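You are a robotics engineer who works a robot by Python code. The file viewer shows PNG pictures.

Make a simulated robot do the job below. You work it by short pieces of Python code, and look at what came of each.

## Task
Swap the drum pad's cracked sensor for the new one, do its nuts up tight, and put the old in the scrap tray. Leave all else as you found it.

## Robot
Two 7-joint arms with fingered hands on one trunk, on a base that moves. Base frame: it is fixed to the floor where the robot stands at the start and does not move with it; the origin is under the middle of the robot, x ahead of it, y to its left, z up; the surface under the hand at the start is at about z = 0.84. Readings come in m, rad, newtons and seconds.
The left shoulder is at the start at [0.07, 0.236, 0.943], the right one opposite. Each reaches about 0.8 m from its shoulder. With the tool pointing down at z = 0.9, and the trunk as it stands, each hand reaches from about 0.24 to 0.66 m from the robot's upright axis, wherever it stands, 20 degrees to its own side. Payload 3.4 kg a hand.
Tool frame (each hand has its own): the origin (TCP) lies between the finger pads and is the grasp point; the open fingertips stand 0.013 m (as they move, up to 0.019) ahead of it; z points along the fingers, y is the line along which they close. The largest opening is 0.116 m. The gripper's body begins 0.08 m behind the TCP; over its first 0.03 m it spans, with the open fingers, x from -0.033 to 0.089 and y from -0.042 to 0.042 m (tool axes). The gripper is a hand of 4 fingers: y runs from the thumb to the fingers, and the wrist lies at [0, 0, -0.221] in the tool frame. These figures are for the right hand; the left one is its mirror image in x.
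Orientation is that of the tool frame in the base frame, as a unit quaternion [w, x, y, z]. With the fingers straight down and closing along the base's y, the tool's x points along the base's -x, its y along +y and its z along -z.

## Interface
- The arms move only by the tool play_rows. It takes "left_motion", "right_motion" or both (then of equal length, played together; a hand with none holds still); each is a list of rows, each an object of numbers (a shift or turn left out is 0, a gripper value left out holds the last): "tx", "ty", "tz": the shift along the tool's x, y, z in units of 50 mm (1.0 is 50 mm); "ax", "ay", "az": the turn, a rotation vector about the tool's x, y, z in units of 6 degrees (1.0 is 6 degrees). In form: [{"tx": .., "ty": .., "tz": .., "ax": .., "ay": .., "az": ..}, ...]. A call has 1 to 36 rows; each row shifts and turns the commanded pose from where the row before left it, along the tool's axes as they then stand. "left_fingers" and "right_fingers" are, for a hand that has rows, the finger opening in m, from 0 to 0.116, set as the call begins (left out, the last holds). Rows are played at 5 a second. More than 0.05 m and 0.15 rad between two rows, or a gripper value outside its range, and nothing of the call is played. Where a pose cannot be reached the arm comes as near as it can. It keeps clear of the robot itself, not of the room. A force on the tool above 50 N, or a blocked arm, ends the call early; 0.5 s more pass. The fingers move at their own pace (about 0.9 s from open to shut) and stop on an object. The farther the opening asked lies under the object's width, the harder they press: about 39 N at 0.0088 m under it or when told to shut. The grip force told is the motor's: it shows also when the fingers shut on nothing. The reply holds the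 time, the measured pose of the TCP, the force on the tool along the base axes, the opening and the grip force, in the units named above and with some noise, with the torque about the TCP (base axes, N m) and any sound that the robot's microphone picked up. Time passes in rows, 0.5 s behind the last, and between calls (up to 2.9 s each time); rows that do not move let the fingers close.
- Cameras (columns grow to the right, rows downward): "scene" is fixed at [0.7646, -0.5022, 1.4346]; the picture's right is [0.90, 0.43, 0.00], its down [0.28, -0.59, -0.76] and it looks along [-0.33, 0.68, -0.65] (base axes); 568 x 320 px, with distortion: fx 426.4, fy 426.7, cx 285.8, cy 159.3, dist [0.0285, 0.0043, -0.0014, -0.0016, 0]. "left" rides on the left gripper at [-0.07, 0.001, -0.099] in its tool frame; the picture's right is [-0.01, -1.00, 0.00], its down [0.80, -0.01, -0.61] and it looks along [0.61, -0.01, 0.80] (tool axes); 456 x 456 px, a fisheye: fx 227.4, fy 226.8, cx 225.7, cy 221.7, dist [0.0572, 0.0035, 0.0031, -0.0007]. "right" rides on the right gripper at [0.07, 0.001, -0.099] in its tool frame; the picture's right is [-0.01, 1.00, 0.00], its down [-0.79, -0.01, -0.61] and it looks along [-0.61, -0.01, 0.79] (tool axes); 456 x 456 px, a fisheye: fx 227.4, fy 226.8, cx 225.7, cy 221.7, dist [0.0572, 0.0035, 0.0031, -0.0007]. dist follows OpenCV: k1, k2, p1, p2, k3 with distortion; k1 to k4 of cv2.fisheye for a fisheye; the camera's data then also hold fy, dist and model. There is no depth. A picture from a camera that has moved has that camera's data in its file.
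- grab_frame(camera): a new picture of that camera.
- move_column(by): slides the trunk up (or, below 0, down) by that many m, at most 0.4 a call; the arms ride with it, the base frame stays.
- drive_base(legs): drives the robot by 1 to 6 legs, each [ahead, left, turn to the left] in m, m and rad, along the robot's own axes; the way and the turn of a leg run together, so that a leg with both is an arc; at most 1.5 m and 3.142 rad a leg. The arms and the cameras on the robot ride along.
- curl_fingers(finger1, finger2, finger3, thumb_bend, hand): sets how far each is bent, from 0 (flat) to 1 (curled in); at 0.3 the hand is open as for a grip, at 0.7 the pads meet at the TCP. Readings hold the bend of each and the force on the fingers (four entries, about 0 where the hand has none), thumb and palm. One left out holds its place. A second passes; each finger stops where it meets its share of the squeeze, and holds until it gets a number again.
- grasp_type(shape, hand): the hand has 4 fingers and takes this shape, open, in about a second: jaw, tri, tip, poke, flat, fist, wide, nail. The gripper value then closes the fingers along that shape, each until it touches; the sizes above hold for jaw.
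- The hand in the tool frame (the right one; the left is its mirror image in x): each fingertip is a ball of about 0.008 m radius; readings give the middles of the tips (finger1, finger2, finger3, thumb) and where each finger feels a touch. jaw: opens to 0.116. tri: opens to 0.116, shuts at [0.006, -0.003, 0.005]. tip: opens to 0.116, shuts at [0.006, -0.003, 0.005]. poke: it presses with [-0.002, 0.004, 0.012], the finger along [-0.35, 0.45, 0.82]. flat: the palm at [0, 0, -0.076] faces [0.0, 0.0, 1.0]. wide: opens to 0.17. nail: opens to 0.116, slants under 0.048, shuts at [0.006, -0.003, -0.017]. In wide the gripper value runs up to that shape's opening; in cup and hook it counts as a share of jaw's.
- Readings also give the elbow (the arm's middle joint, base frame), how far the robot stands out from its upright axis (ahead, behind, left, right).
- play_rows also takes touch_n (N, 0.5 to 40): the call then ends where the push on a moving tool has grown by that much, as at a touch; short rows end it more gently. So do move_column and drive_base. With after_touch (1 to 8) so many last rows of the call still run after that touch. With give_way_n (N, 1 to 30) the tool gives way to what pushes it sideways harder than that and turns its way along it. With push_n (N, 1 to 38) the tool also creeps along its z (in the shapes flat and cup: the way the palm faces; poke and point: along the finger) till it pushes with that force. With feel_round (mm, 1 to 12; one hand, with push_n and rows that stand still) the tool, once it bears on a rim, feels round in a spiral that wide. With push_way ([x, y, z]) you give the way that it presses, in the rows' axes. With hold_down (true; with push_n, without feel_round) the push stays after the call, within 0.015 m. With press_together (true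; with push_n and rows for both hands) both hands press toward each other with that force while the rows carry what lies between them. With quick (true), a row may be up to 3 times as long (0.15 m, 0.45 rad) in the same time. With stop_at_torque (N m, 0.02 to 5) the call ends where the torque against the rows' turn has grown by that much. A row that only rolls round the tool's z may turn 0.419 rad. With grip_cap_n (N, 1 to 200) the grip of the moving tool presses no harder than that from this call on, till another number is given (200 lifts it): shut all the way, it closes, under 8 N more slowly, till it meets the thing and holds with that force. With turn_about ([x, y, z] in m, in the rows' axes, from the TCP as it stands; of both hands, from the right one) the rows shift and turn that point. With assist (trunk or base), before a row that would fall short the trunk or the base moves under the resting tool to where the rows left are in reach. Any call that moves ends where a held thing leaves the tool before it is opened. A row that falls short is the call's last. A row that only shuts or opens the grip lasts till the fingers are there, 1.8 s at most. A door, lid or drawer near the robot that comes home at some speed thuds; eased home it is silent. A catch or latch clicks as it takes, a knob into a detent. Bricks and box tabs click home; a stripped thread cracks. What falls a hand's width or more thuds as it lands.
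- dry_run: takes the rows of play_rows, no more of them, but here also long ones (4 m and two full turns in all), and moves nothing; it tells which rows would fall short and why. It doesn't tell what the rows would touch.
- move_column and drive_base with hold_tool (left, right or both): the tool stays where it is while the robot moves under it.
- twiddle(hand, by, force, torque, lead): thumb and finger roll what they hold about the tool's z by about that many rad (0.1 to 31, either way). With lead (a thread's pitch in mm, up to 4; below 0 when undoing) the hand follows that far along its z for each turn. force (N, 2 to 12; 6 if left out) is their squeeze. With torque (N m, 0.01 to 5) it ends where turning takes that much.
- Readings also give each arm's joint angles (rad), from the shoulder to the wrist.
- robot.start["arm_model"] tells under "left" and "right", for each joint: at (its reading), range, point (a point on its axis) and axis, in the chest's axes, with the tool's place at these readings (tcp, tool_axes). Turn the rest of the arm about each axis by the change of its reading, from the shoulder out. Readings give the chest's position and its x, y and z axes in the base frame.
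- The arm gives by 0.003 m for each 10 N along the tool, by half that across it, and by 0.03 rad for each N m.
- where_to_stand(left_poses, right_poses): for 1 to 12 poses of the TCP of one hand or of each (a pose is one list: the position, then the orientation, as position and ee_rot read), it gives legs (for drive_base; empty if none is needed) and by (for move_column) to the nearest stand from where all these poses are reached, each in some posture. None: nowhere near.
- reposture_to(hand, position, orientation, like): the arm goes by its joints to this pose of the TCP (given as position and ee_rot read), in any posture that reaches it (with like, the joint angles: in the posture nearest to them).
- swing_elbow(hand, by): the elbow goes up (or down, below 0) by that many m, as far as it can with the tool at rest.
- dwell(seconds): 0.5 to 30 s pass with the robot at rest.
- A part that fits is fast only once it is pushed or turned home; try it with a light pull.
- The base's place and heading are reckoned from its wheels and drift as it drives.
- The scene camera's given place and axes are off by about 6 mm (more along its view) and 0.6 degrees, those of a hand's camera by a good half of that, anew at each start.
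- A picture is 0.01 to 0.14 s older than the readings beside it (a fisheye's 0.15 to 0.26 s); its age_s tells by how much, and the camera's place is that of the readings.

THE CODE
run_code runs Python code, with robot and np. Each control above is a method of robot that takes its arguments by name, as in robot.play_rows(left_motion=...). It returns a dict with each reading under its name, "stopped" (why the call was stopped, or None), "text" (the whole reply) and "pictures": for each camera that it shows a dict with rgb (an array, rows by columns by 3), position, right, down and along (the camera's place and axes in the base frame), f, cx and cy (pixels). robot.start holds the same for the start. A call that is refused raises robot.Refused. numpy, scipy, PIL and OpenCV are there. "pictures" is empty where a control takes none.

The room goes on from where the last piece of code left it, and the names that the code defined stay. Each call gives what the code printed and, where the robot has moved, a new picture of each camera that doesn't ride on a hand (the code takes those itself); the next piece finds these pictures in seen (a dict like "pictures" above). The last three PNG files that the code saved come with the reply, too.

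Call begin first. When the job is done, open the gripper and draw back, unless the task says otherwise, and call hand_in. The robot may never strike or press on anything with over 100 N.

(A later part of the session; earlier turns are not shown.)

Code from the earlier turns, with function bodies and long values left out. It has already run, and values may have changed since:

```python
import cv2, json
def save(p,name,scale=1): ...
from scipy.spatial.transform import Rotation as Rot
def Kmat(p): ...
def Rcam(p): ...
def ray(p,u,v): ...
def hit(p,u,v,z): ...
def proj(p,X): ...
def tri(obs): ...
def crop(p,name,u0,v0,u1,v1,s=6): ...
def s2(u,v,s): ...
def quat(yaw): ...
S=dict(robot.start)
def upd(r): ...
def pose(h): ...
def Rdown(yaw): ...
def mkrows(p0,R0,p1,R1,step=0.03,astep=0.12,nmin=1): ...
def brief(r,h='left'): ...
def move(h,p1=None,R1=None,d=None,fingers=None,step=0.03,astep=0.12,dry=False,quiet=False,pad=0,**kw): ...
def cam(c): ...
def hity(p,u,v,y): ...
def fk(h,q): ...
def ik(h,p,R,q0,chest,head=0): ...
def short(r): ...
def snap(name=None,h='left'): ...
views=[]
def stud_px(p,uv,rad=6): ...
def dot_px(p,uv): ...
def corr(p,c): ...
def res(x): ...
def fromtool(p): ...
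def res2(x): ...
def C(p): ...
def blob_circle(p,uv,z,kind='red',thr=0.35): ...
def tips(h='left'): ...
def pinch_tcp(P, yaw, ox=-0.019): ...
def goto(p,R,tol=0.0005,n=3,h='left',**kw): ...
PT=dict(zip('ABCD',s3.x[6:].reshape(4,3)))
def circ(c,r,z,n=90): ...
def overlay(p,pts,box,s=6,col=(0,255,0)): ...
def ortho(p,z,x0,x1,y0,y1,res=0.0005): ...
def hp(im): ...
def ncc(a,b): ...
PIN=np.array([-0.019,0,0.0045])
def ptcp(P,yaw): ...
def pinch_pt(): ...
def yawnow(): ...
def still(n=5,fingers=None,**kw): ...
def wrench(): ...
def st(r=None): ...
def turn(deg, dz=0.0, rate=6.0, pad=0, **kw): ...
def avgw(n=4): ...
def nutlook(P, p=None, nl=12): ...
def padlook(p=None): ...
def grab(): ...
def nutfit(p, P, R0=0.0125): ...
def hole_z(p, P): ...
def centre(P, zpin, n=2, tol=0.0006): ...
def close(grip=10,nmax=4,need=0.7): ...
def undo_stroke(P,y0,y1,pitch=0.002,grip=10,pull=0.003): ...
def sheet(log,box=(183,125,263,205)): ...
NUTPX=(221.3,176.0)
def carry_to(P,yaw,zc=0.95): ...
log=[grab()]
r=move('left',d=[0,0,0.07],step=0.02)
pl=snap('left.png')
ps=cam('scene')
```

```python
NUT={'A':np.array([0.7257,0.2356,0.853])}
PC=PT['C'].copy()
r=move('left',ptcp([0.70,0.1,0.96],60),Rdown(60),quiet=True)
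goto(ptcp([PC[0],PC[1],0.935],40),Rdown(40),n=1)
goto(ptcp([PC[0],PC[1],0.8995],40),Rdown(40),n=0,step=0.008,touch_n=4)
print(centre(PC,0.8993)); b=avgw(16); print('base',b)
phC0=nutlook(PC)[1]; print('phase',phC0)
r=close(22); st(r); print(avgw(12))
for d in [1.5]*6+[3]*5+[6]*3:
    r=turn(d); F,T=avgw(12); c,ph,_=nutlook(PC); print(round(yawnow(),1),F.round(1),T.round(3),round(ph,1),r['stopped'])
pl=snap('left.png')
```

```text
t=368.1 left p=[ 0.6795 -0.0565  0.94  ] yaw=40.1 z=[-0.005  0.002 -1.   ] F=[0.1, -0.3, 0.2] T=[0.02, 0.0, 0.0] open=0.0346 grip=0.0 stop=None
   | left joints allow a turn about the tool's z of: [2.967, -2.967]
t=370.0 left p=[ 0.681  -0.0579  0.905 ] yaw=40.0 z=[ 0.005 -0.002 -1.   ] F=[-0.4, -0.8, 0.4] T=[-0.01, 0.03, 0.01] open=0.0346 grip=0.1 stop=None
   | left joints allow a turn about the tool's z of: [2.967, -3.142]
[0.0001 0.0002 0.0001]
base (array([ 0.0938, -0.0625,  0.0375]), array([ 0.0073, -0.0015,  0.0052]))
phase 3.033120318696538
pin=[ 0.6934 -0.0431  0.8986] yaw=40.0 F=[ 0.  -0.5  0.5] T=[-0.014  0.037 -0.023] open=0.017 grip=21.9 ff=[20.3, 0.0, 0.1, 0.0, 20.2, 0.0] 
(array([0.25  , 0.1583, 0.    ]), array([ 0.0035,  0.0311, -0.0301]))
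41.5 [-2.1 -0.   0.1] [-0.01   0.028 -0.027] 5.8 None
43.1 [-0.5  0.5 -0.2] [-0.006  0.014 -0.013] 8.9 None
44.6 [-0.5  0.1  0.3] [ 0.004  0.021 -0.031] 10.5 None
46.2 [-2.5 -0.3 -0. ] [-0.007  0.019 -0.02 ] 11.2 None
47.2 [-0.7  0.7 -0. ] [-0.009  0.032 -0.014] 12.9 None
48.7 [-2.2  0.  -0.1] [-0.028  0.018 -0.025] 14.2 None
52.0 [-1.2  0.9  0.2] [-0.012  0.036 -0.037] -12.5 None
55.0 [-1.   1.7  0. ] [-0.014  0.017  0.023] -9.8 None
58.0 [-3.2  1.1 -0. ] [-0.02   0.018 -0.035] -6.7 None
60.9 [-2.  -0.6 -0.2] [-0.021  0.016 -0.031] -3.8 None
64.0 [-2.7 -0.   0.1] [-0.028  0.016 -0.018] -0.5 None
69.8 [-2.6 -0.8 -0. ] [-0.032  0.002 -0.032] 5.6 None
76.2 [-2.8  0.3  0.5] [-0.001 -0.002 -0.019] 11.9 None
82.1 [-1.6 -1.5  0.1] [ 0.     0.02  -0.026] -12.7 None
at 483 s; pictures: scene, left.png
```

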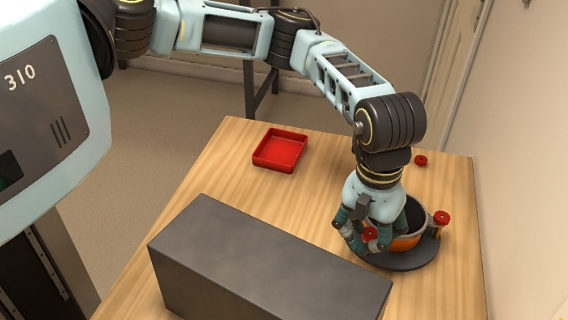

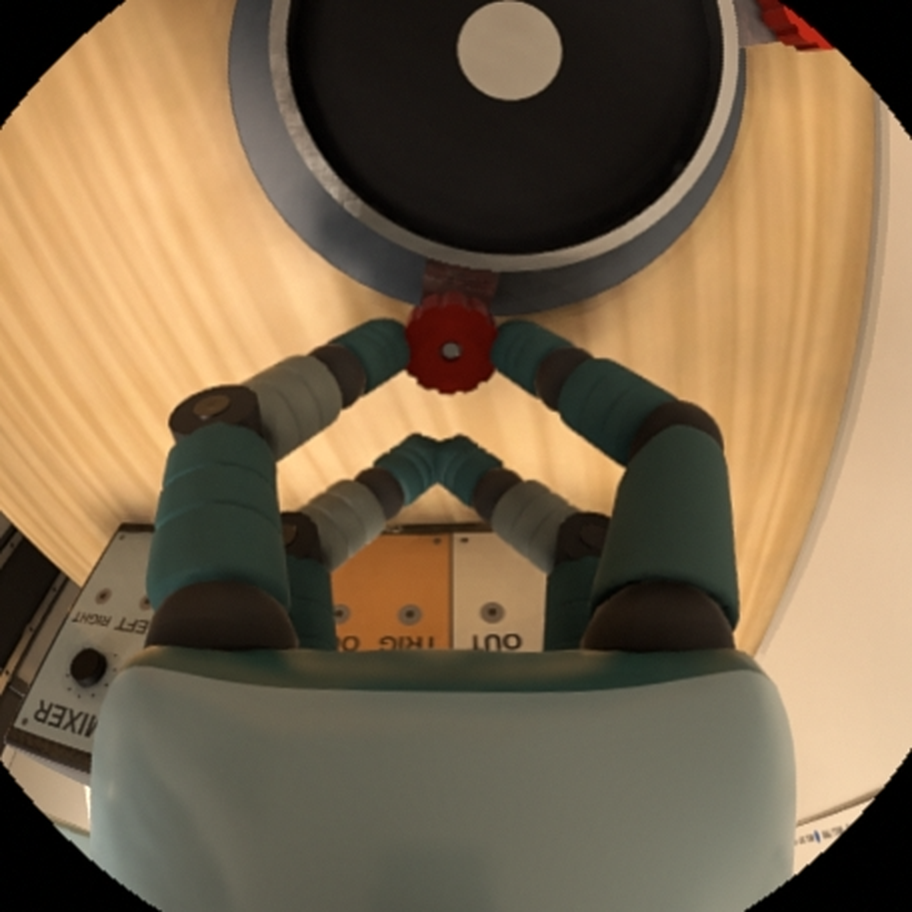

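```python
def stud_px(p,uv,rad=8):
    im=np.asarray(p['rgb']).astype(np.float32)
    val=cv2.GaussianBlur(np.clip(im[...,0]-im[...,1],0,None),(0,0),0.7)
    k=int(2*rad+1); cl=cv2.morphologyEx(val,cv2.MORPH_CLOSE,cv2.getStructuringElement(cv2.MORPH_ELLIPSE,(k,k)))
    w0=np.clip((cl-val)/(cl+8)-0.2,0,0.2)
    yy,xx=np.mgrid[:im.shape[0],:im.shape[1]]; u,v=uv
    for it in range(8):
        w=w0*(np.hypot(xx-u,yy-v)<=(rad*1.5 if it<2 else rad))
        if w.sum()<=0.5: return None
        u=(w*xx).sum()/w.sum(); v=(w*yy).sum()/w.sum()
    return np.array([u,v])
print([stud_px(p,(221,176)) for p in log[:2]], stud_px(pl,(223,175)))
r=still(4,fingers=0.034)
angC=42; log=[]
for i in range(15):
    PC[2]=PT['C'][2]+0.001*angC/360
    h=undo_stroke(PC,28,116,pitch=0.001); angC+=88
    log.append(grab())
    if not h: break
print(angC,h); sheet(log[-8:]); pl=snap('left.png')
```

```text
[array([221.5587, 175.8248]), array([222.0896, 175.1816])] [224.9144 175.1127]
e [-0.0001 -0.0002 -0.0001] F1 [ 2.23 -0.63 -0.05] Tz -0.022 F2 [ 1.31 -1.11 -4.47] ff 7.9 8.4 slip 1.2 held
e [ 0.0004 -0.0004  0.0009] F1 [-0.06 -1.2   0.56] Tz 0.006 F2 [ 0.16 -0.97 -4.71] ff 8.0 8.0 slip 1.3 held
e [ 0.0002 -0.0003  0.0013] F1 [ 2.48 -3.1  -0.04] Tz -0.064 F2 [ 1.09 -2.75 -3.37] ff 8.3 8.4 slip -5.3 held
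e [-0.0003  0.0007  0.    ] F1 [-1.24 -1.11  0.52] Tz -0.006 F2 [-1.74 -1.39 -3.69] ff 8.7 7.3 slip -9.6 held
e [-0.0001 -0.0004  0.0008] F1 [ 0.47  1.55 -0.17] Tz -0.043 F2 [-0.81  1.59 -4.13] ff 9.7 9.3 slip -1.2 held
e [-0.0002 -0.0002 -0.0005] F1 [-1.26 -1.42  0.87] Tz -0.023 F2 [-0.27 -1.27 -4.5 ] ff 9.6 9.3 slip -0.4 held
e [-0.0001 -0.0001 -0.    ] F1 [ 1.85 -0.52  1.  ] Tz 0.018 F2 [ 1.11 -0.55 -4.06] ff 8.2 9.0 slip -0.4 held
e [-0.0008 -0.0001 -0.001 ] F1 [ 0.32 -0.91  0.  ] Tz -0.027 F2 [ 0.63 -1.03 -3.72] ff 7.8 8.0 slip 0.9 held
e [ 0.0001  0.0002 -0.0003] F1 [-2.02 -0.9   0.6 ] Tz -0.027 F2 [-2.   -1.67 -4.57] ff 10.0 7.5 slip 0.8 held
e [-0.0005 -0.     -0.0003] F1 [-2.33  0.64 -0.15] Tz -0.039 F2 [-1.4   1.04 -5.17] ff 9.4 8.3 slip 0.8 held
e [-0.0001  0.0003  0.0005] F1 [ 3.07 -3.09  0.03] Tz -0.048 F2 [ 0.79 -3.21 -3.74] ff 9.1 8.5 slip -2.7 held
e [-0.0004 -0.0003 -0.    ] F1 [-1.86 -0.41 -0.04] Tz -0.031 F2 [-1.52 -1.19 -0.86] ff 10.0 8.1 slip -5.7 FREE?
1098 False
at 645 s; pictures: scene, m.png, left.png
```

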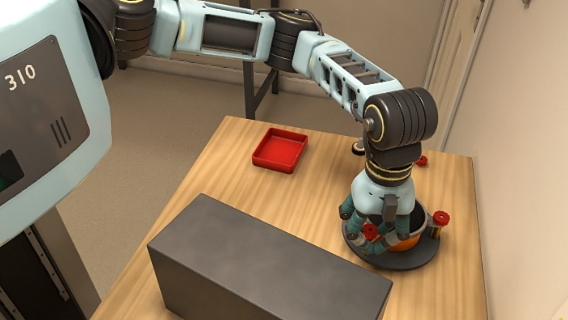

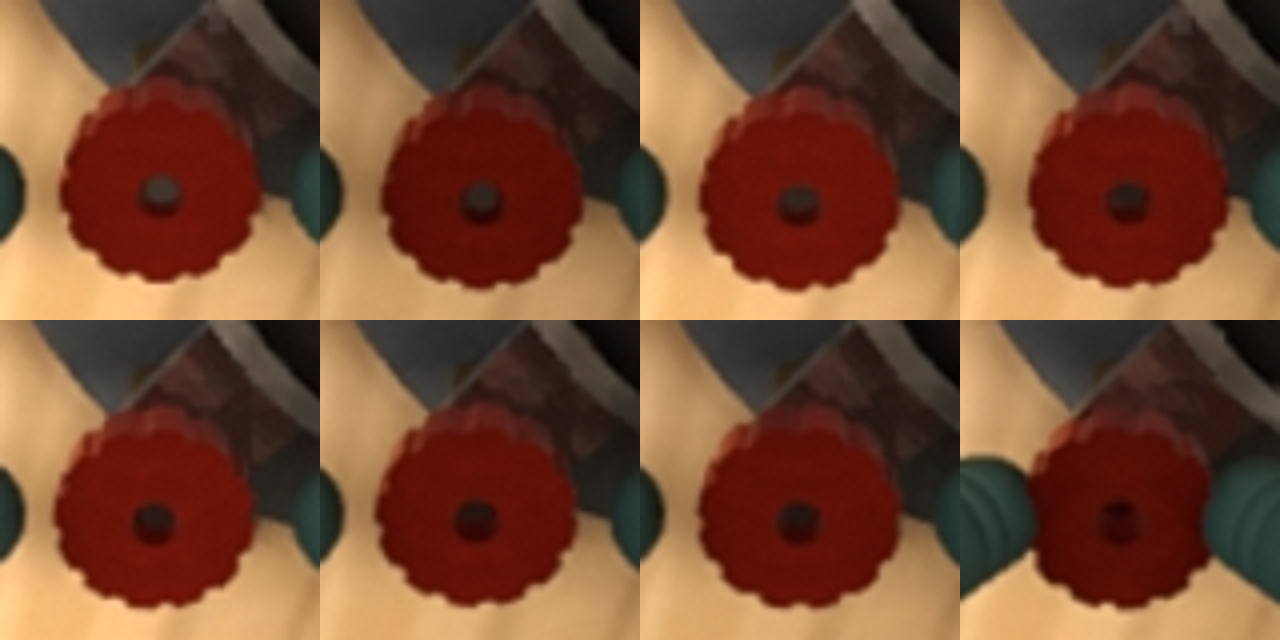

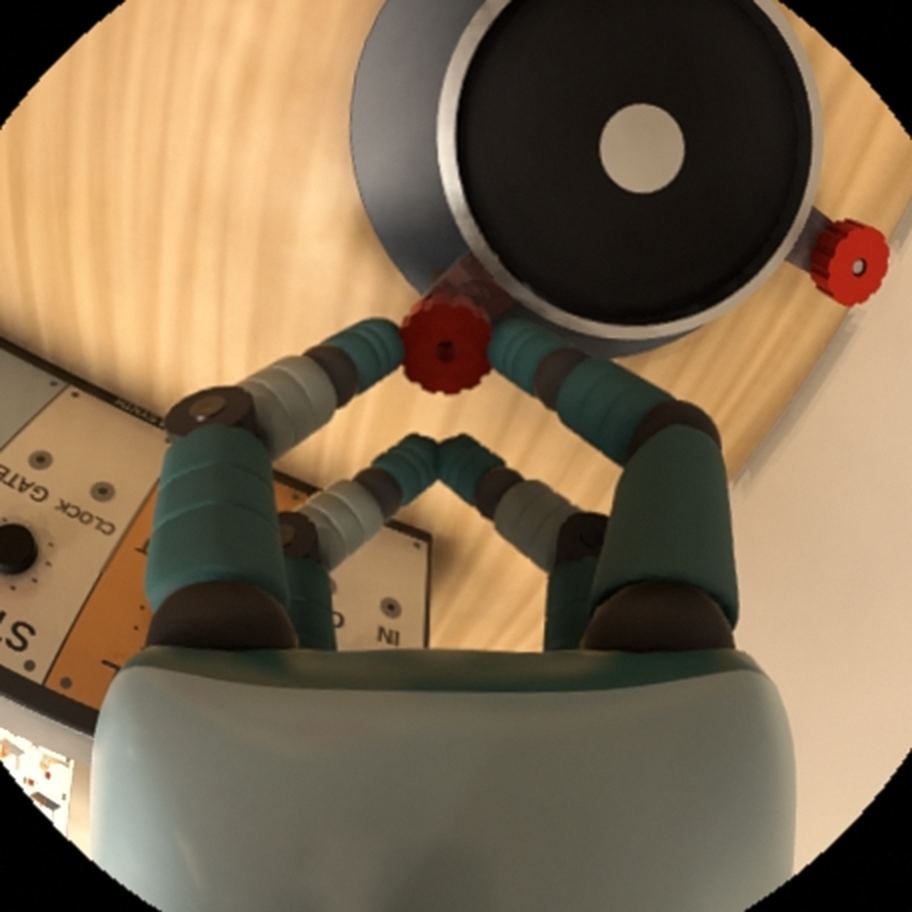

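```python
def relieve(n=2,k=4000.):
    for i in range(n):
        still(5); F=np.array(S['left_mean force'])
        if np.linalg.norm(F[:2])<0.7: break
        rel([F[0]/k,F[1]/k,0])
def rel(d,n=1,pad=0,**kw):
    t=pose('left')[1].inv().apply(np.array(d,float))/n/0.05
    return upd(robot.play_rows(left_motion=[dict(tx=float(t[0]),ty=float(t[1]),tz=float(t[2]))]*n+[{'tx':0.0}]*pad,**kw))
def lift_off():
    relieve()
    for i in range(5):
        r=rel([0,0,0.004],2,3,touch_n=4); st(r)
        if r['stopped']: raise RuntimeError('stuck')
def set_nut(name,P,yaw=90):
    carry_to(P,yaw)
    print('held at',stud_px(grab(),NUTPX))
    goto(ptcp([P[0],P[1],0.862],yaw),Rdown(yaw),n=1,step=0.015)
    r=rel([0,0,-0.017],17,touch_n=2.0); st(r)
    if not r['stopped'] or pinch_pt()[2]>0.853: raise RuntimeError('no table')
    NUT[name]=np.r_[pinch_pt()[:2],0.853]
    r=still(5,fingers=0.034); brief(r)
    rel([0,0,0.03],3); rel([0,0,0.07],3)
lift_off()
set_nut('C',[0.68,0.172])
pl=snap('left.png')
```

```text
pin=[ 0.6924 -0.0422  0.9092] yaw=116.0 F=[ 0.3 -0.4 -0.5] T=[ 0.01   0.046 -0.008] open=0.0173 grip=9.7 ff=[8.9, 0.0, 0.0, 0.0, 8.9, 0.0] 
pin=[ 0.692  -0.0435  0.9136] yaw=116.0 F=[-0.6  0.   0.6] T=[ 0.01  -0.028 -0.01 ] open=0.0173 grip=9.9 ff=[8.9, 0.0, 0.0, 0.1, 9.0, 0.0] 
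pin=[ 0.6917 -0.0423  0.9188] yaw=116.0 F=[-0.8 -0.1  1.2] T=[-0.06  -0.024 -0.014] open=0.0173 grip=10.0 ff=[8.9, 0.1, 0.0, 0.1, 9.0, 0.0] 
pin=[ 0.6927 -0.0426  0.9213] yaw=116.0 F=[-0.3  0.2  0. ] T=[-0.001 -0.011 -0.033] open=0.0173 grip=10.2 ff=[9.0, 0.1, 0.1, 0.1, 9.0, 0.0] 
pin=[ 0.693  -0.0436  0.925 ] yaw=116.0 F=[ 0.  -0.5  0.4] T=[-0.025 -0.023  0.006] open=0.0173 grip=10.0 ff=[8.9, 0.0, 0.1, 0.0, 8.9, 0.0] 
t=661.2 left p=[0.6804 0.1531 0.9558] yaw=90.2 z=[-0.006 -0.003 -1.   ] F=[-1.0, -0.3, -0.1] T=[0.01, 0.01, 0.02] open=0.0172 grip=10.0 stop=None
   | left joints allow a turn about the tool's z of: [3.142, -2.618]
held at [224.7991 175.7364]
t=664.1 left p=[0.6804 0.1521 0.8658] yaw=90.0 z=[ 0.  0. -1.] F=[-0.2, -1.3, -0.5] T=[-0.01, 0.03, 0.04] open=0.0172 grip=9.7 stop=None
   | left joints allow a turn about the tool's z of: [3.142, -2.618]
pin=[0.6787 0.1724 0.8499] yaw=90.0 F=[-0.5  1.2 -0.8] T=[ 0.01  -0.032 -0.019] open=0.0176 grip=9.8 ff=[9.2, 0.0, 0.1, 0.0, 9.2, 0.0] stopped in row 14 (left hand): the force on the tool changed by as much as was asked; the commanded pose now lies on the row's line, as far along as the tool got
t=669.2 left p=[0.6787 0.1534 0.8544] yaw=90.0 z=[ 0.  0. -1.] F=[0.7, 0.3, 0.2] T=[-0.03, 0.02, 0.0] open=0.0337 grip=0.0 stop=None
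   | left joints allow a turn about the tool's z of: [3.142, -2.793]
at 672 s; pictures: scene, left.png
```

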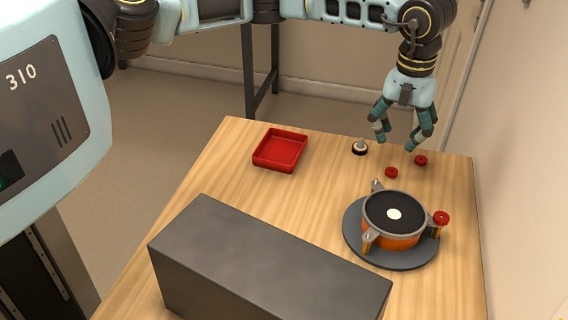

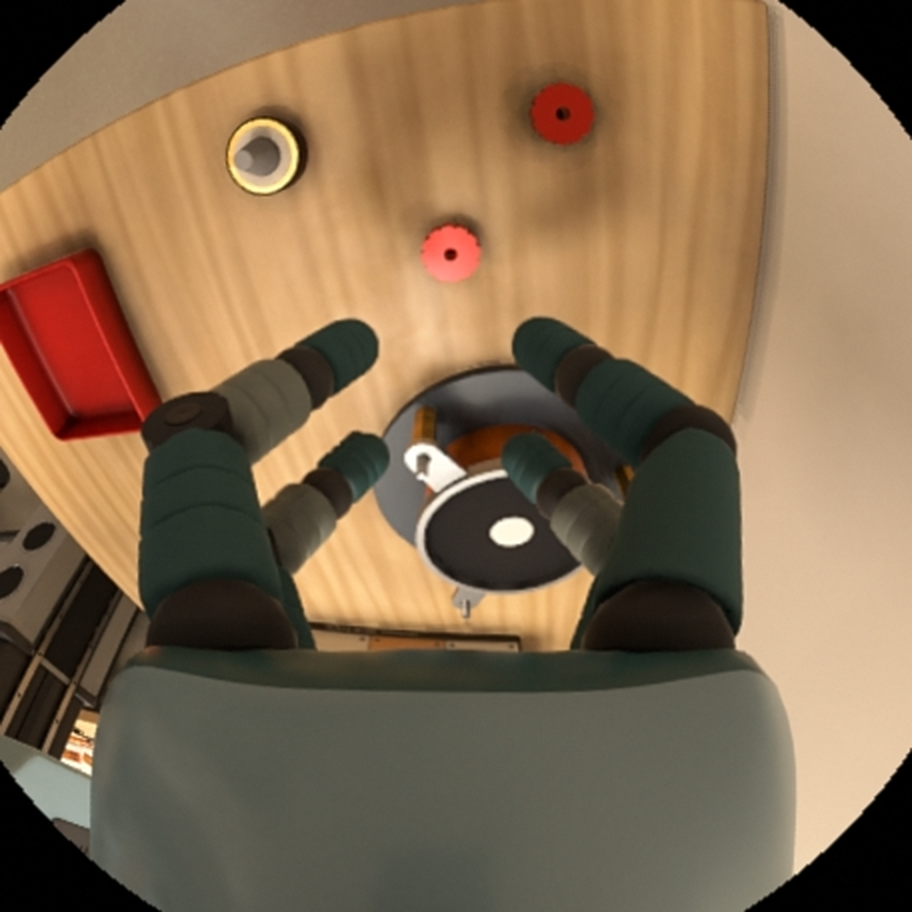

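```python
crop(views[7],'c1.png',376,320,456,420,8); crop(views[12],'c2.png',0,300,80,400,8)
r=move('left',[0.72,0.2,0.97],Rdown(150),quiet=True)
pl=snap('left.png')
ps=cam('scene'); 
print(pose('left')[0])
```

```text
[0.7202 0.1997 0.9697]
at 675 s; pictures: scene, c1.png, c2.png, left.png
```

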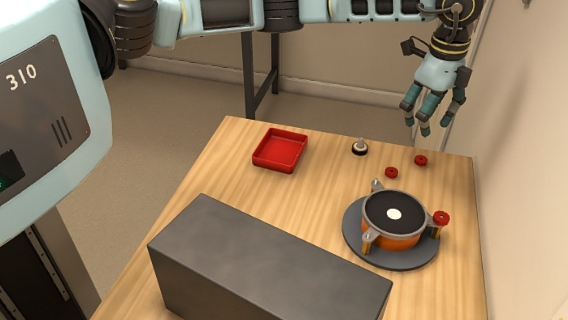

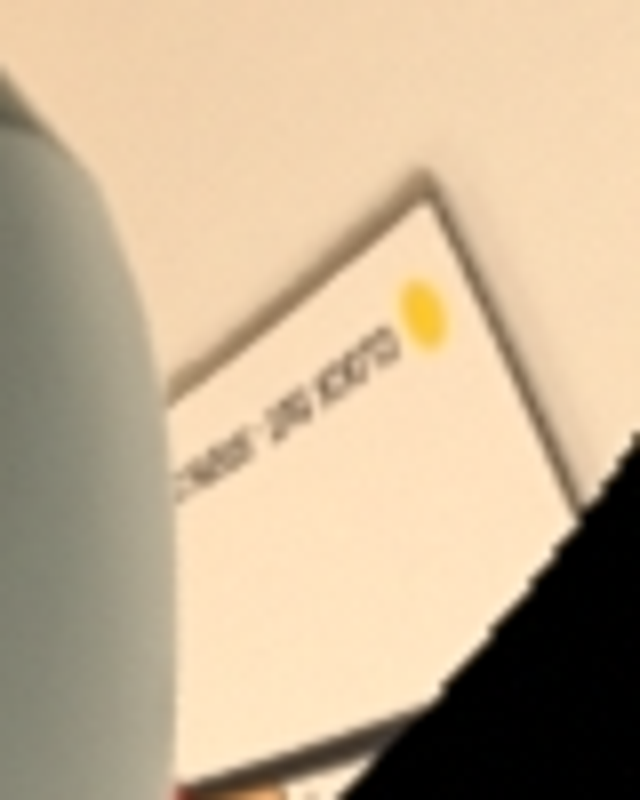

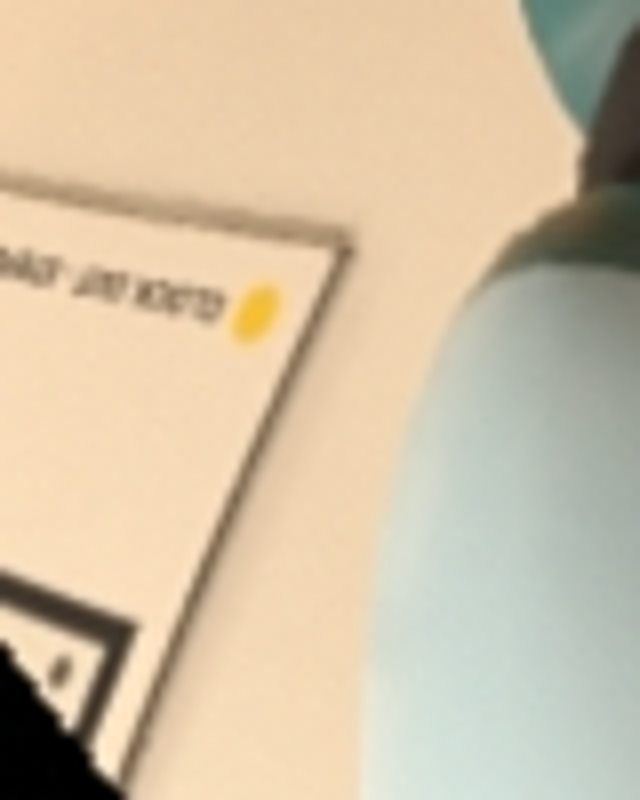

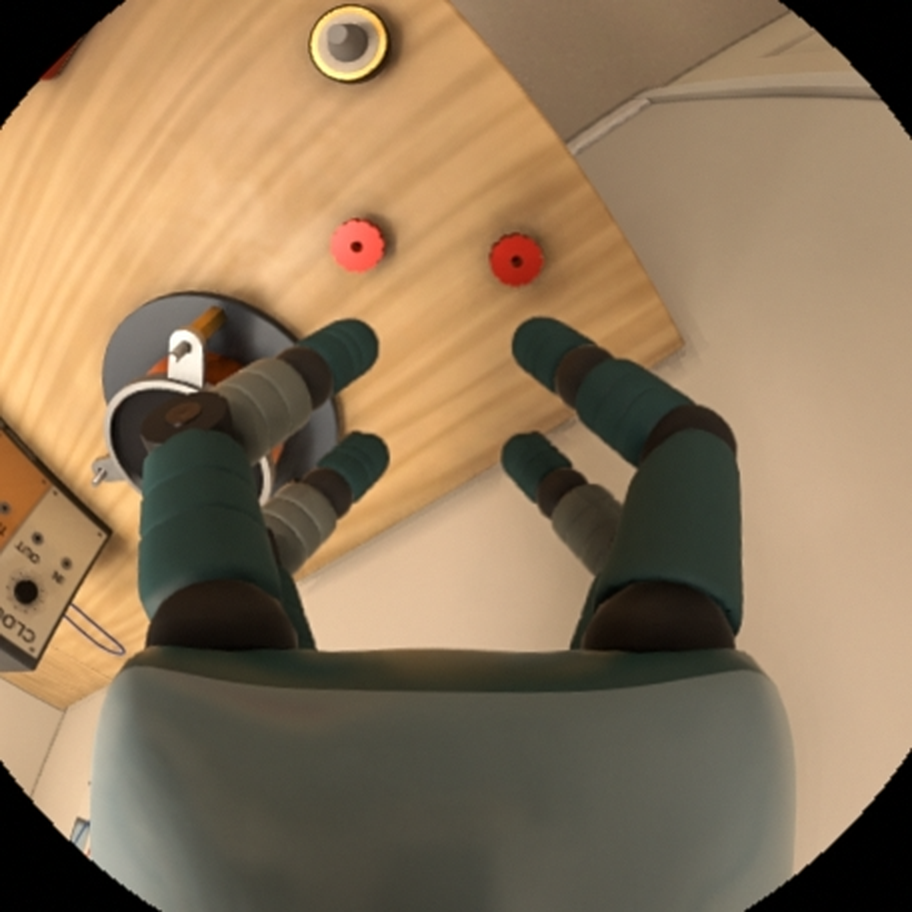

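```python
Y,e=tri([(C(views[7]),376+423/8-.5,320+315/8-.5),(C(views[12]),256/8-.5,300+315/8-.5),(C(views[2]),40,370)]); print(Y,e)
v=C(pl); E=np.array([hit(v,*s2(u,w,2),0.8405) for u,w in [(685,343),(500,460),(300,580)]]); print(E)
v=C(views[0]); E2=np.array([hit(v,u,w,0.8405) for u,w in [(364,20),(367,100),(365,150)]]); print(E2)
nw=np.array([np.cos(np.radians(10.5)),np.sin(np.radians(10.5)),0])
print('edge',E@nw,E2@nw,'poster',Y@nw,'B',PT['B']@nw)
v=C(pl); print('skirting',[hit(v,*s2(u,w,2),0.1)@nw for u,w in [(575,152),(645,104)]])
def Rtilt(yaw,tilt): # wrist leans toward the camera side
    return Rdown(yaw)*Rot.from_euler('y',tilt,degrees=True)
print(Rtilt(180,10).apply([0,0,-0.221]),Rtilt(180,10).apply([0.038,0,0]))
for y in (148,192,225,236):
    R=Rtilt(y,10); move('left',PT['B']+[0,0,-0.003]-R.apply(PIN),R,dry=True)
```

```text
[ 0.9013 -0.1678  1.0293] [1.2, 0.2, 1.1]
[[ 0.8208  0.3075  0.8405]
 [ 0.8471  0.1691  0.8405]
 [ 0.8887 -0.0498  0.8405]]
[[0.8468 0.1612 0.8405]
 [0.8642 0.0845 0.8405]
 [0.8771 0.0299 0.8405]]
edge [0.8631 0.8637 0.8647] [0.862  0.8651 0.8678] poster 0.8556051631031643 B 0.7843731686896027
skirting [np.float64(0.8680153551109969), np.float64(0.8668267919535579)]
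[-0.0384  0.      0.2176] [ 0.0374 -0.      0.0066]
every row is in reach
left fingertips at the last pose, as now bent (base frame): [[0.776, 0.02, 0.901], [0.807, 0.0, 0.908], [0.834, 0.042, 0.907], [0.802, 0.062, 0.9]]
every row is in reach
left fingertips at the last pose, as now bent (base frame): [[0.794, 0.016, 0.901], [0.831, 0.024, 0.908], [0.821, 0.073, 0.907], [0.784, 0.065, 0.9]]
every row is in reach
left fingertips at the last pose, as now bent (base frame): [[0.807, 0.023, 0.901], [0.833, 0.05, 0.908], [0.798, 0.085, 0.907], [0.772, 0.059, 0.9]]
every row is in reach
left fingertips at the last pose, as now bent (base frame): [[0.81, 0.027, 0.901], [0.831, 0.058, 0.908], [0.789, 0.086, 0.907], [0.768, 0.055, 0.9]]
at 675 s; pictures: scene
```

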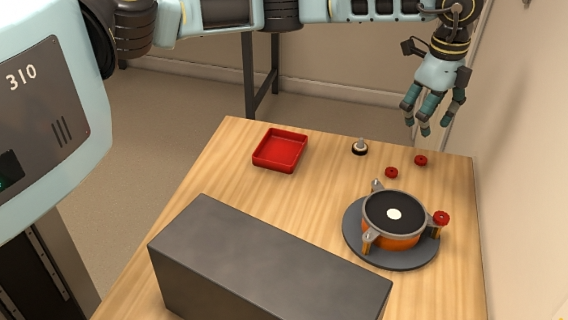

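```python
TILT=10
def Rh(yaw): return Rtilt(yaw,TILT)
def ptcp2(P,yaw): return np.array(P)-Rh(yaw).apply(PIN)
def turn(deg,dz=0.0,rate=6.0,pad=0,**kw):
    n=max(1,int(np.ceil(abs(deg)/rate))); a=Rh(0).inv().apply([0,0,1])
    w=a*deg/n/6; t=a*dz/n/0.05
    rows=[dict(ax=float(w[0]),ay=float(w[1]),az=float(w[2]),tx=float(t[0]),ty=float(t[1]),tz=float(t[2])) for i in range(n)]+[{'tx':0.0}]*pad
    return upd(robot.play_rows(left_motion=rows,turn_about=[-0.0187,0,0.0045],**kw))
def xmax(): return round(S['robot x, y, heading'][0]+S['stands out'][0],3)
PB=PT['B'].copy()
goto(ptcp2([0.75,0.035,0.94],192),Rh(192),n=1,fingers=0.032); print(xmax(),pinch_pt(),S['left_joint angles'])
for d in (-40,80,-40):
    r=turn(d,rate=8); print(yawnow(),xmax()-pinch_pt()[0],pinch_pt(),short(r),S['left_joint angles'][6])
```

```text
t=677.5 left p=[0.7677 0.037  0.9475] yaw=-167.9 z=[ 0.17   0.038 -0.985] F=[-0.1, 0.3, -0.7] T=[0.01, -0.04, -0.02] open=0.0322 grip=0.0 stop=None
   | left joints allow a turn about the tool's z of: [5.236, -0.698]
0.802 [0.7502 0.0333 0.9398] [1.105, 0.918, -0.942, 1.546, -1.977, 1.669, 2.271]
152.12664331711122 0.06307248842271984 [0.7499 0.0346 0.9397] False 1.55
-127.84993672754693 0.07141611909917789 [0.7506 0.0348 0.9396] False 2.958
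-168.12424867241242 0.051771579003159096 [0.7512 0.0337 0.9399] False 2.267
at 683 s; pictures: scene
```

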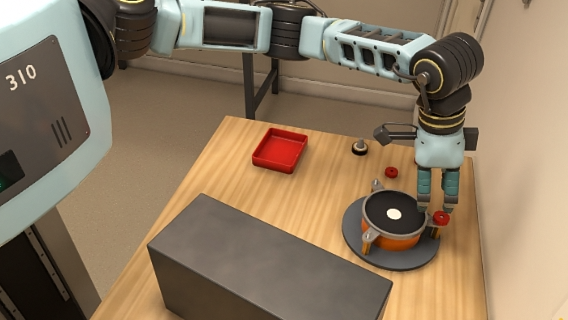

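```python
OPEN=0.033
def undo_stroke(P,y0,y1,pitch=0.001,grip=10,pull=0.003):
    y=yawnow(); dy=(y0-y+180)%360-180
    if abs(dy)>1:
        r=turn(dy,rate=8,left_fingers=OPEN)
        if short(r) or r['stopped']: brief(r); raise RuntimeError('back stroke ended')
    e=centre(P,P[2]-0.0032)
    r=close(grip); ph0=nutlook(P)[1]
    r=turn(y1-y0,dz=pitch*(y1-y0)/360,rate=7,pad=3); F1=np.array(S['left_mean force']); T1=wrench()[1]
    if short(r) or r['stopped']: brief(r); raise RuntimeError('stroke ended')
    ph1=nutlook(P)[1]
    r=rel([0,0,pull],2,5); F2=np.array(S['left_mean force'])
    held=F2[2]<-1.5
    print('e',e.round(4),'F1',F1,'Tz',T1[2].round(3),'F2',F2,'ff',S['left_finger forces'][0],S['left_finger forces'][4],'slip',round((ph1-ph0-(y1-y0)+15)%30-15,1),'held' if held else 'FREE?')
    if held:
        rel([0,0,-pull],1,2); still(4,fingers=OPEN)
    return held
goto(ptcp2([PB[0],PB[1],0.93],192),Rh(192),n=1,step=0.008,touch_n=4)
goto(ptcp2([PB[0],PB[1],0.8995],192),Rh(192),n=0,step=0.008,touch_n=4)
print(centre(PB,0.8993)); pl=snap('left.png'); print('phase',nutlook(PB)[1])
r=turn(-38,rate=4,touch_n=4); st(r)
print(centre(PB,0.8993))
r=close(22); st(r); print(avgw(8))
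for d in [1.5]*4+[3]*4+[6]*3:
    r=turn(d); F,T=avgw(8); c,ph,_=nutlook(PB); print(round(yawnow(),1),F.round(1),T.round(3),round(ph,1),r['stopped'])
pl=snap('left2.png')
```

```text
t=685.7 left p=[0.8064 0.0455 0.9366] yaw=-168.0 z=[ 0.172  0.036 -0.984] F=[-0.1, -0.4, 0.6] T=[0.02, 0.03, -0.03] open=0.0322 grip=0.1 stop=None
   | left joints allow a turn about the tool's z of: [5.236, -0.873]
t=687.4 left p=[0.8076 0.0464 0.9081] yaw=-168.0 z=[ 0.172  0.036 -0.984] F=[-0.4, -0.2, 0.1] T=[0.01, -0.02, -0.04] open=0.0322 grip=0.1 stop=None
   | left joints allow a turn about the tool's z of: [5.236, -0.873]
[-0.0011 -0.0011  0.0005]
phase 2.3143196306400933
pin=[0.7876 0.0391 0.9007] yaw=154.2 F=[ 1.1 -0.2 -0.2] T=[0.013 0.002 0.025] open=0.0322 grip=0.1 ff=[0.1, 0.0, 0.0, 0.0, 0.0, 0.1] 
[ 0.0003  0.0004 -0.0001]
pin=[0.7895 0.0409 0.8981] yaw=154.2 F=[ 1.2  1.3 -0.7] T=[-0.044 -0.009  0.03 ] open=0.0156 grip=22.5 ff=[19.0, 0.0, 0.0, 0.0, 20.8, 0.0] 
(array([ 1.3125,  1.9125, -0.25  ]), array([-0.0652, -0.0297, -0.0276]))
155.8 [-0.3  1.  -0.2] [-0.011 -0.05  -0.049] 4.4 None
157.2 [-0.4  0.3  0.2] [-0.008 -0.029 -0.01 ] 5.7 None
158.7 [ 0.1 -0.1 -0.1] [-0.023 -0.037 -0.023] 5.7 None
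160.0 [ 0.8 -0.4  0. ] [ 0.01  -0.024 -0.053] 7.7 None
162.9 [1.5 0.9 0.1] [ 0.006 -0.02  -0.041] 10.8 None
166.3 [ 0.7 -0.7 -0.1] [ 0.008 -0.013 -0.03 ] 14.2 None
169.2 [0.1 0.2 0.2] [-0.001 -0.029 -0.02 ] -12.9 None
172.2 [ 0.9  1.3 -0. ] [-0.001 -0.017 -0.038] -10.0 None
178.2 [0.3 0.6 0.1] [-0.011 -0.067 -0.04 ] -3.9 None
-175.9 [ 0.6  0.2 -0. ] [-0.    -0.052 -0.039] 2.3 None
-170.1 [ 1.2  0.4 -0.4] [ 0.001 -0.007 -0.016] 8.0 None
at 752 s; pictures: scene, left.png, left2.png
```

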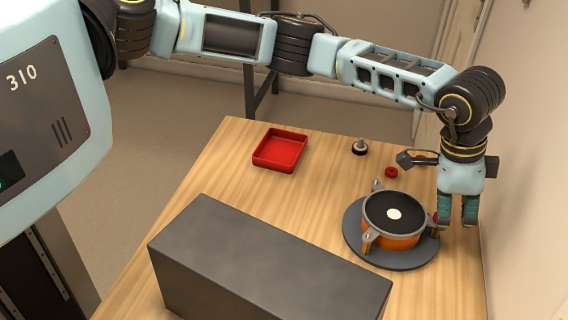

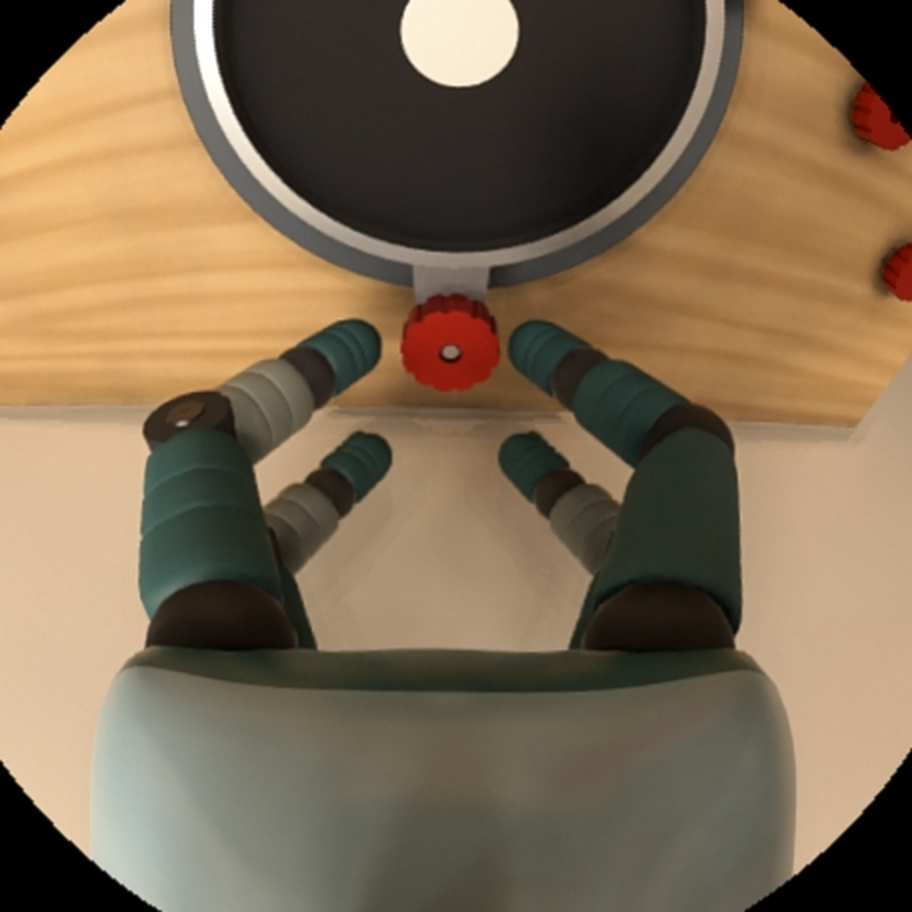

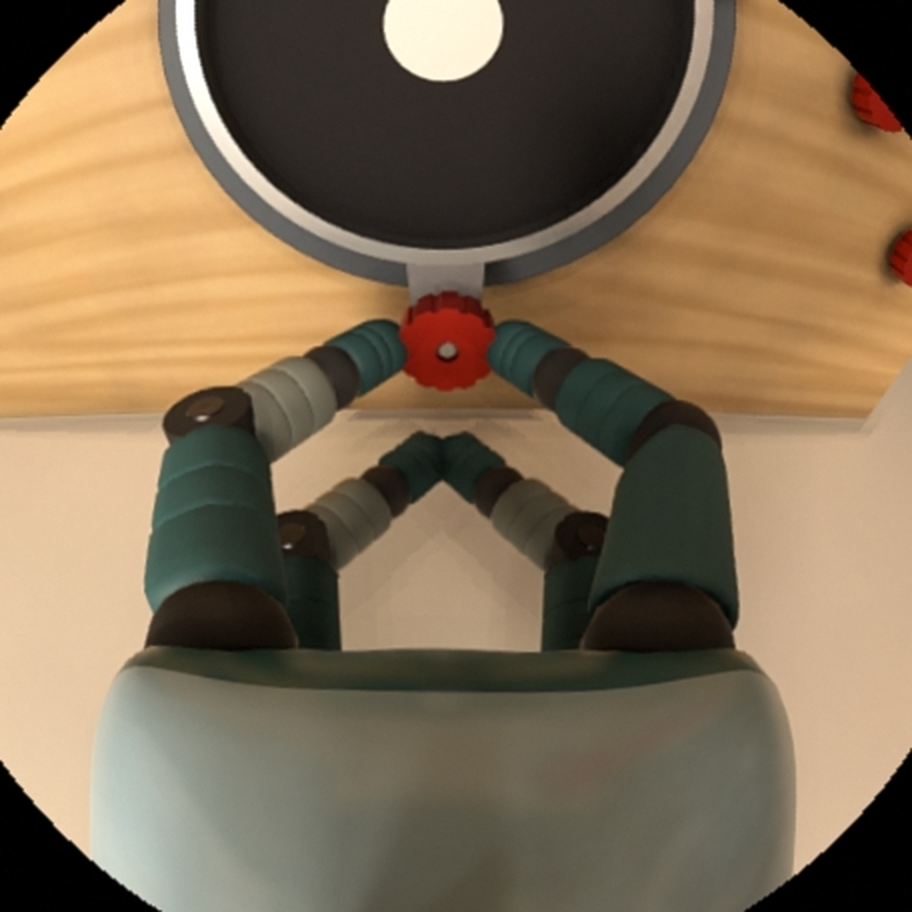

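```python
r=turn(36,rate=4,touch_n=6); st(r); print(xmax(),S['left_joint angles'])
assert not r['stopped'] and not short(r)
r=still(4,fingers=OPEN); st(r)
angB=72; log=[]
for i in range(18):
    PB[2]=PT['B'][2]+0.001*angB/360
    h=undo_stroke(PB,152,226); angB+=74
    log.append(grab())
    if not h: break
print(angB,h); sheet(log[-8:]); pl=snap('left.png')
```

```text
pin=[0.7897 0.0409 0.8998] yaw=-133.9 F=[-0.5  2.8 -0.1] T=[ 0.047 -0.083  0.001] open=0.0149 grip=21.8 ff=[19.9, 0.1, 0.0, 0.1, 21.5, 0.1] 
0.853 [1.122, 0.75, -0.983, 1.264, -2.129, 1.651, 2.747]
pin=[0.7901 0.0394 0.8995] yaw=-133.9 F=[ 1.1 -0.4  0.1] T=[ 0.004  0.017 -0.039] open=0.0348 grip=0.1 ff=[0.0, 0.1, 0.0, 0.0, 0.0, 0.0] 
e [ 0.0009 -0.0004 -0.0009] F1 [-0.35  1.57 -0.21] Tz -0.015 F2 [-1.15  0.92 -3.9 ] ff 7.7 9.3 slip -7.3 held
e [ 0.001  -0.0011 -0.0005] F1 [ 0.73  1.51 -0.09] Tz -0.026 F2 [ 1.09  1.99 -4.53] ff 8.0 7.9 slip -8.4 held
e [-0.0002  0.0002 -0.0007] F1 [1.91 0.56 1.06] Tz -0.001 F2 [ 0.36 -0.63 -3.87] ff 9.0 7.9 slip -0.6 held
e [ 0.0004 -0.0003 -0.0012] F1 [ 0.85  0.67 -0.03] Tz -0.067 F2 [-0.53 -0.36 -4.08] ff 8.1 7.9 slip -4.3 held
e [-0.0007  0.0003 -0.0001] F1 [-0.69 -3.12 -0.24] Tz -0.03 F2 [-1.34 -3.7  -3.  ] ff 9.5 7.4 slip -1.4 held
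e [ 0.0001 -0.0002  0.0002] F1 [ 0.85 -0.51  1.2 ] Tz -0.02 F2 [ 1.16 -0.77 -4.44] ff 8.6 6.9 slip -2.2 held
e [ 0.0002 -0.      0.0002] F1 [ 2.5  -1.55 -0.33] Tz -0.031 F2 [ 0.96 -1.86 -3.14] ff 8.8 7.0 slip -5.8 held
e [-0.0005  0.0005  0.0015] F1 [ 0.99 -1.18 -0.07] Tz -0.026 F2 [-0.19 -1.62 -4.26] ff 9.3 8.0 slip 1.7 held
e [-0.0001 -0.0008 -0.    ] F1 [ 1.06  2.6  -0.16] Tz -0.028 F2 [ 0.09  1.55 -4.88] ff 8.3 9.5 slip -4.4 held
e [0.     0.0005 0.0002] F1 [-0.13  0.5   0.78] Tz -0.065 F2 [-0.07  0.64 -3.29] ff 8.7 9.9 slip -10.3 held
e [-0.0004  0.0009  0.0006] F1 [-1.29 -1.86  0.05] Tz -0.033 F2 [-2.   -2.5  -4.09] ff 8.9 7.9 slip 2.2 held
e [ 0.0001 -0.0003  0.0008] F1 [-0.4  -0.31  0.1 ] Tz -0.004 F2 [-0.89 -0.62 -3.77] ff 8.2 8.9 slip -4.2 held
e [-0.0003 -0.0002  0.0007] F1 [ 1.83 -0.03  0.12] Tz -0.041 F2 [ 1.27 -1.14 -4.01] ff 7.9 6.9 slip -8.4 held
e [-0.0002  0.0002  0.0006] F1 [0.43 3.2  0.01] Tz 0.011 F2 [ 0.59  1.96 -4.34] ff 8.7 9.6 slip 2.3 held
e [0.0008 0.0002 0.    ] F1 [-0.33  0.1   0.16] Tz 0.018 F2 [-0.17  0.3  -0.18] ff 8.9 9.0 slip -2.8 FREE?
1182 False
at 948 s; pictures: scene, m.png, left.png
```

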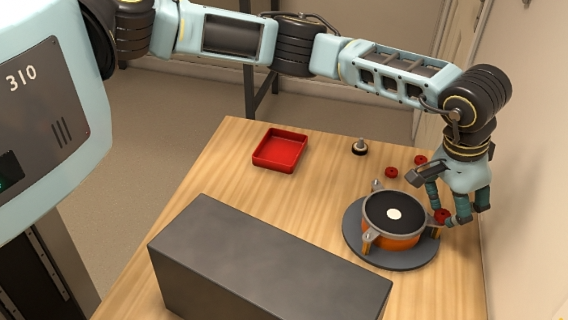

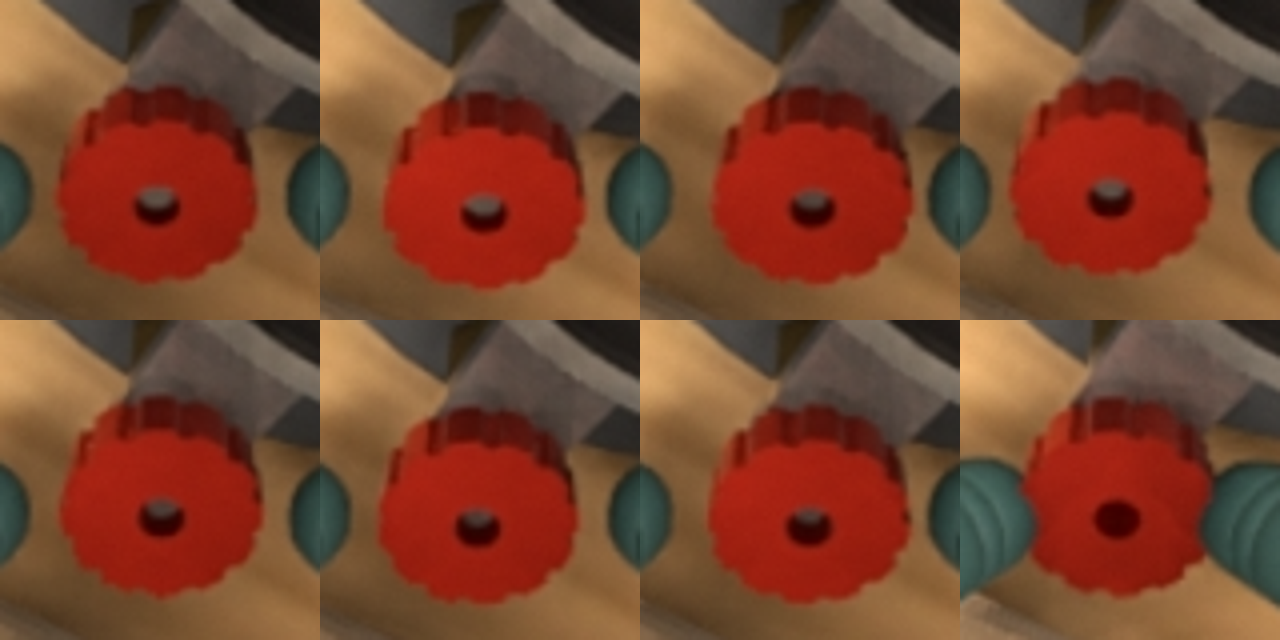

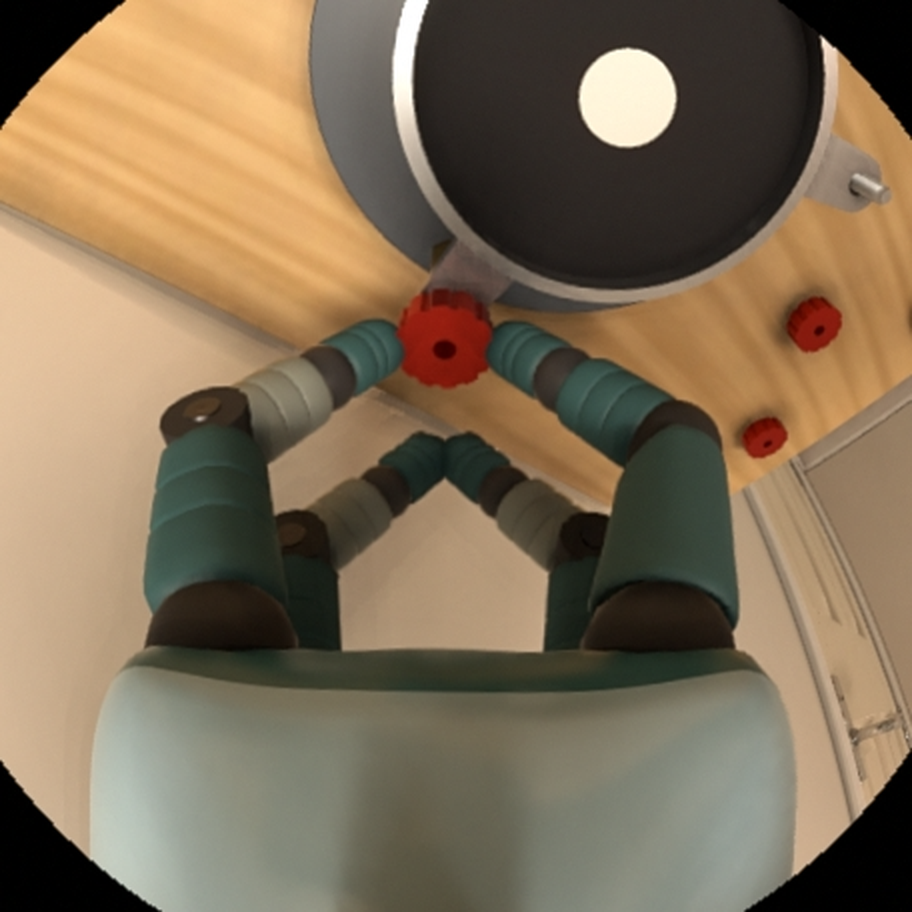

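```python
def carry_to(P,yaw,zc=0.95):
    p=pinch_pt(); rel([0,0,zc-p[2]],max(1,int(abs(zc-p[2])/0.012)))
    goto(ptcp2([P[0],P[1],zc],yaw),Rh(yaw),n=1,step=0.02,astep=0.12)
def set_nut(name,P,yaw=90):
    carry_to(P,yaw)
    print('held at',stud_px(grab(),NUTPX))
    goto(ptcp2([P[0],P[1],0.862],yaw),Rh(yaw),n=1,step=0.015)
    r=rel([0,0,-0.017],17,touch_n=2.0); st(r)
    if not r['stopped'] or pinch_pt()[2]>0.853: raise RuntimeError('no table')
    NUT[name]=np.r_[pinch_pt()[:2],0.853]
    r=still(5,fingers=0.034); brief(r)
    rel([0,0,0.03],3); rel([0,0,0.07],3)
lift_off()
rel([-0.02,0,0.01],3)
set_nut('B',[0.755,0.165],192)
pl=snap('left.png'); print(NUT)
```

```text
pin=[0.7889 0.0404 0.9106] yaw=-134.0 F=[ 0.  -0.4 -0.7] T=[ 0.024  0.019 -0.005] open=0.0143 grip=10.6 ff=[8.4, 0.1, 0.0, 0.0, 8.3, 0.0] 
pin=[0.7895 0.04   0.9135] yaw=-134.0 F=[0.3 0.9 0. ] T=[0.033 0.012 0.047] open=0.0142 grip=9.5 ff=[8.5, 0.0, 0.0, 0.0, 8.4, 0.0] 
pin=[0.7894 0.0414 0.9183] yaw=-134.0 F=[-0.3 -0.7  0.2] T=[-0.052 -0.005  0.005] open=0.0146 grip=9.9 ff=[8.9, 0.1, 0.0, 0.0, 8.8, 0.0] 
pin=[0.7912 0.0422 0.9218] yaw=-134.0 F=[ 0.   0.2 -0.7] T=[ 0.009  0.009 -0.028] open=0.0149 grip=10.3 ff=[8.9, 0.0, 0.1, 0.0, 8.9, 0.0] 
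pin=[0.7904 0.0409 0.9262] yaw=-134.0 F=[0.5 0.1 0.2] T=[ 0.042 -0.019  0.005] open=0.0149 grip=10.8 ff=[9.1, 0.1, 0.1, 0.0, 9.0, 0.0] 
t=960.9 left p=[0.772  0.1678 0.959 ] yaw=-167.9 z=[ 0.169  0.032 -0.985] F=[-1.0, -0.3, -0.7] T=[0.01, 0.0, 0.05] open=0.0147 grip=10.0 stop=None
   | left joints allow a turn about the tool's z of: [4.887, -1.047]
held at [223.6755 174.2424]
t=963.8 left p=[0.7712 0.1699 0.8699] yaw=-168.0 z=[ 0.173  0.034 -0.984] F=[0.0, 0.2, -1.0] T=[-0.01, 0.0, 0.01] open=0.0147 grip=9.9 stop=None
   | left joints allow a turn about the tool's z of: [4.887, -1.047]
pin=[0.7547 0.1659 0.8501] yaw=-168.0 F=[-1.2  0.1 -0.5] T=[-0.023  0.019 -0.004] open=0.0148 grip=9.8 ff=[9.1, 0.1, 0.1, 0.1, 9.2, 0.1] stopped in row 15 (left hand): the force on the tool changed by as much as was asked; the commanded pose now lies on the row's line, as far along as the tool got
t=969.0 left p=[0.772  0.1701 0.8573] yaw=-168.0 z=[ 0.173  0.034 -0.984] F=[-0.2, -0.3, 0.3] T=[0.02, 0.02, 0.02] open=0.0346 grip=0.0 stop=None
   | left joints allow a turn about the tool's z of: [4.887, -1.047]
{'A': array([0.7257, 0.2356, 0.853 ]), 'C': array([0.6787, 0.1724, 0.853 ]), 'B': array([0.7547, 0.1659, 0.853 ])}
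at 972 s; pictures: scene, left.png
```

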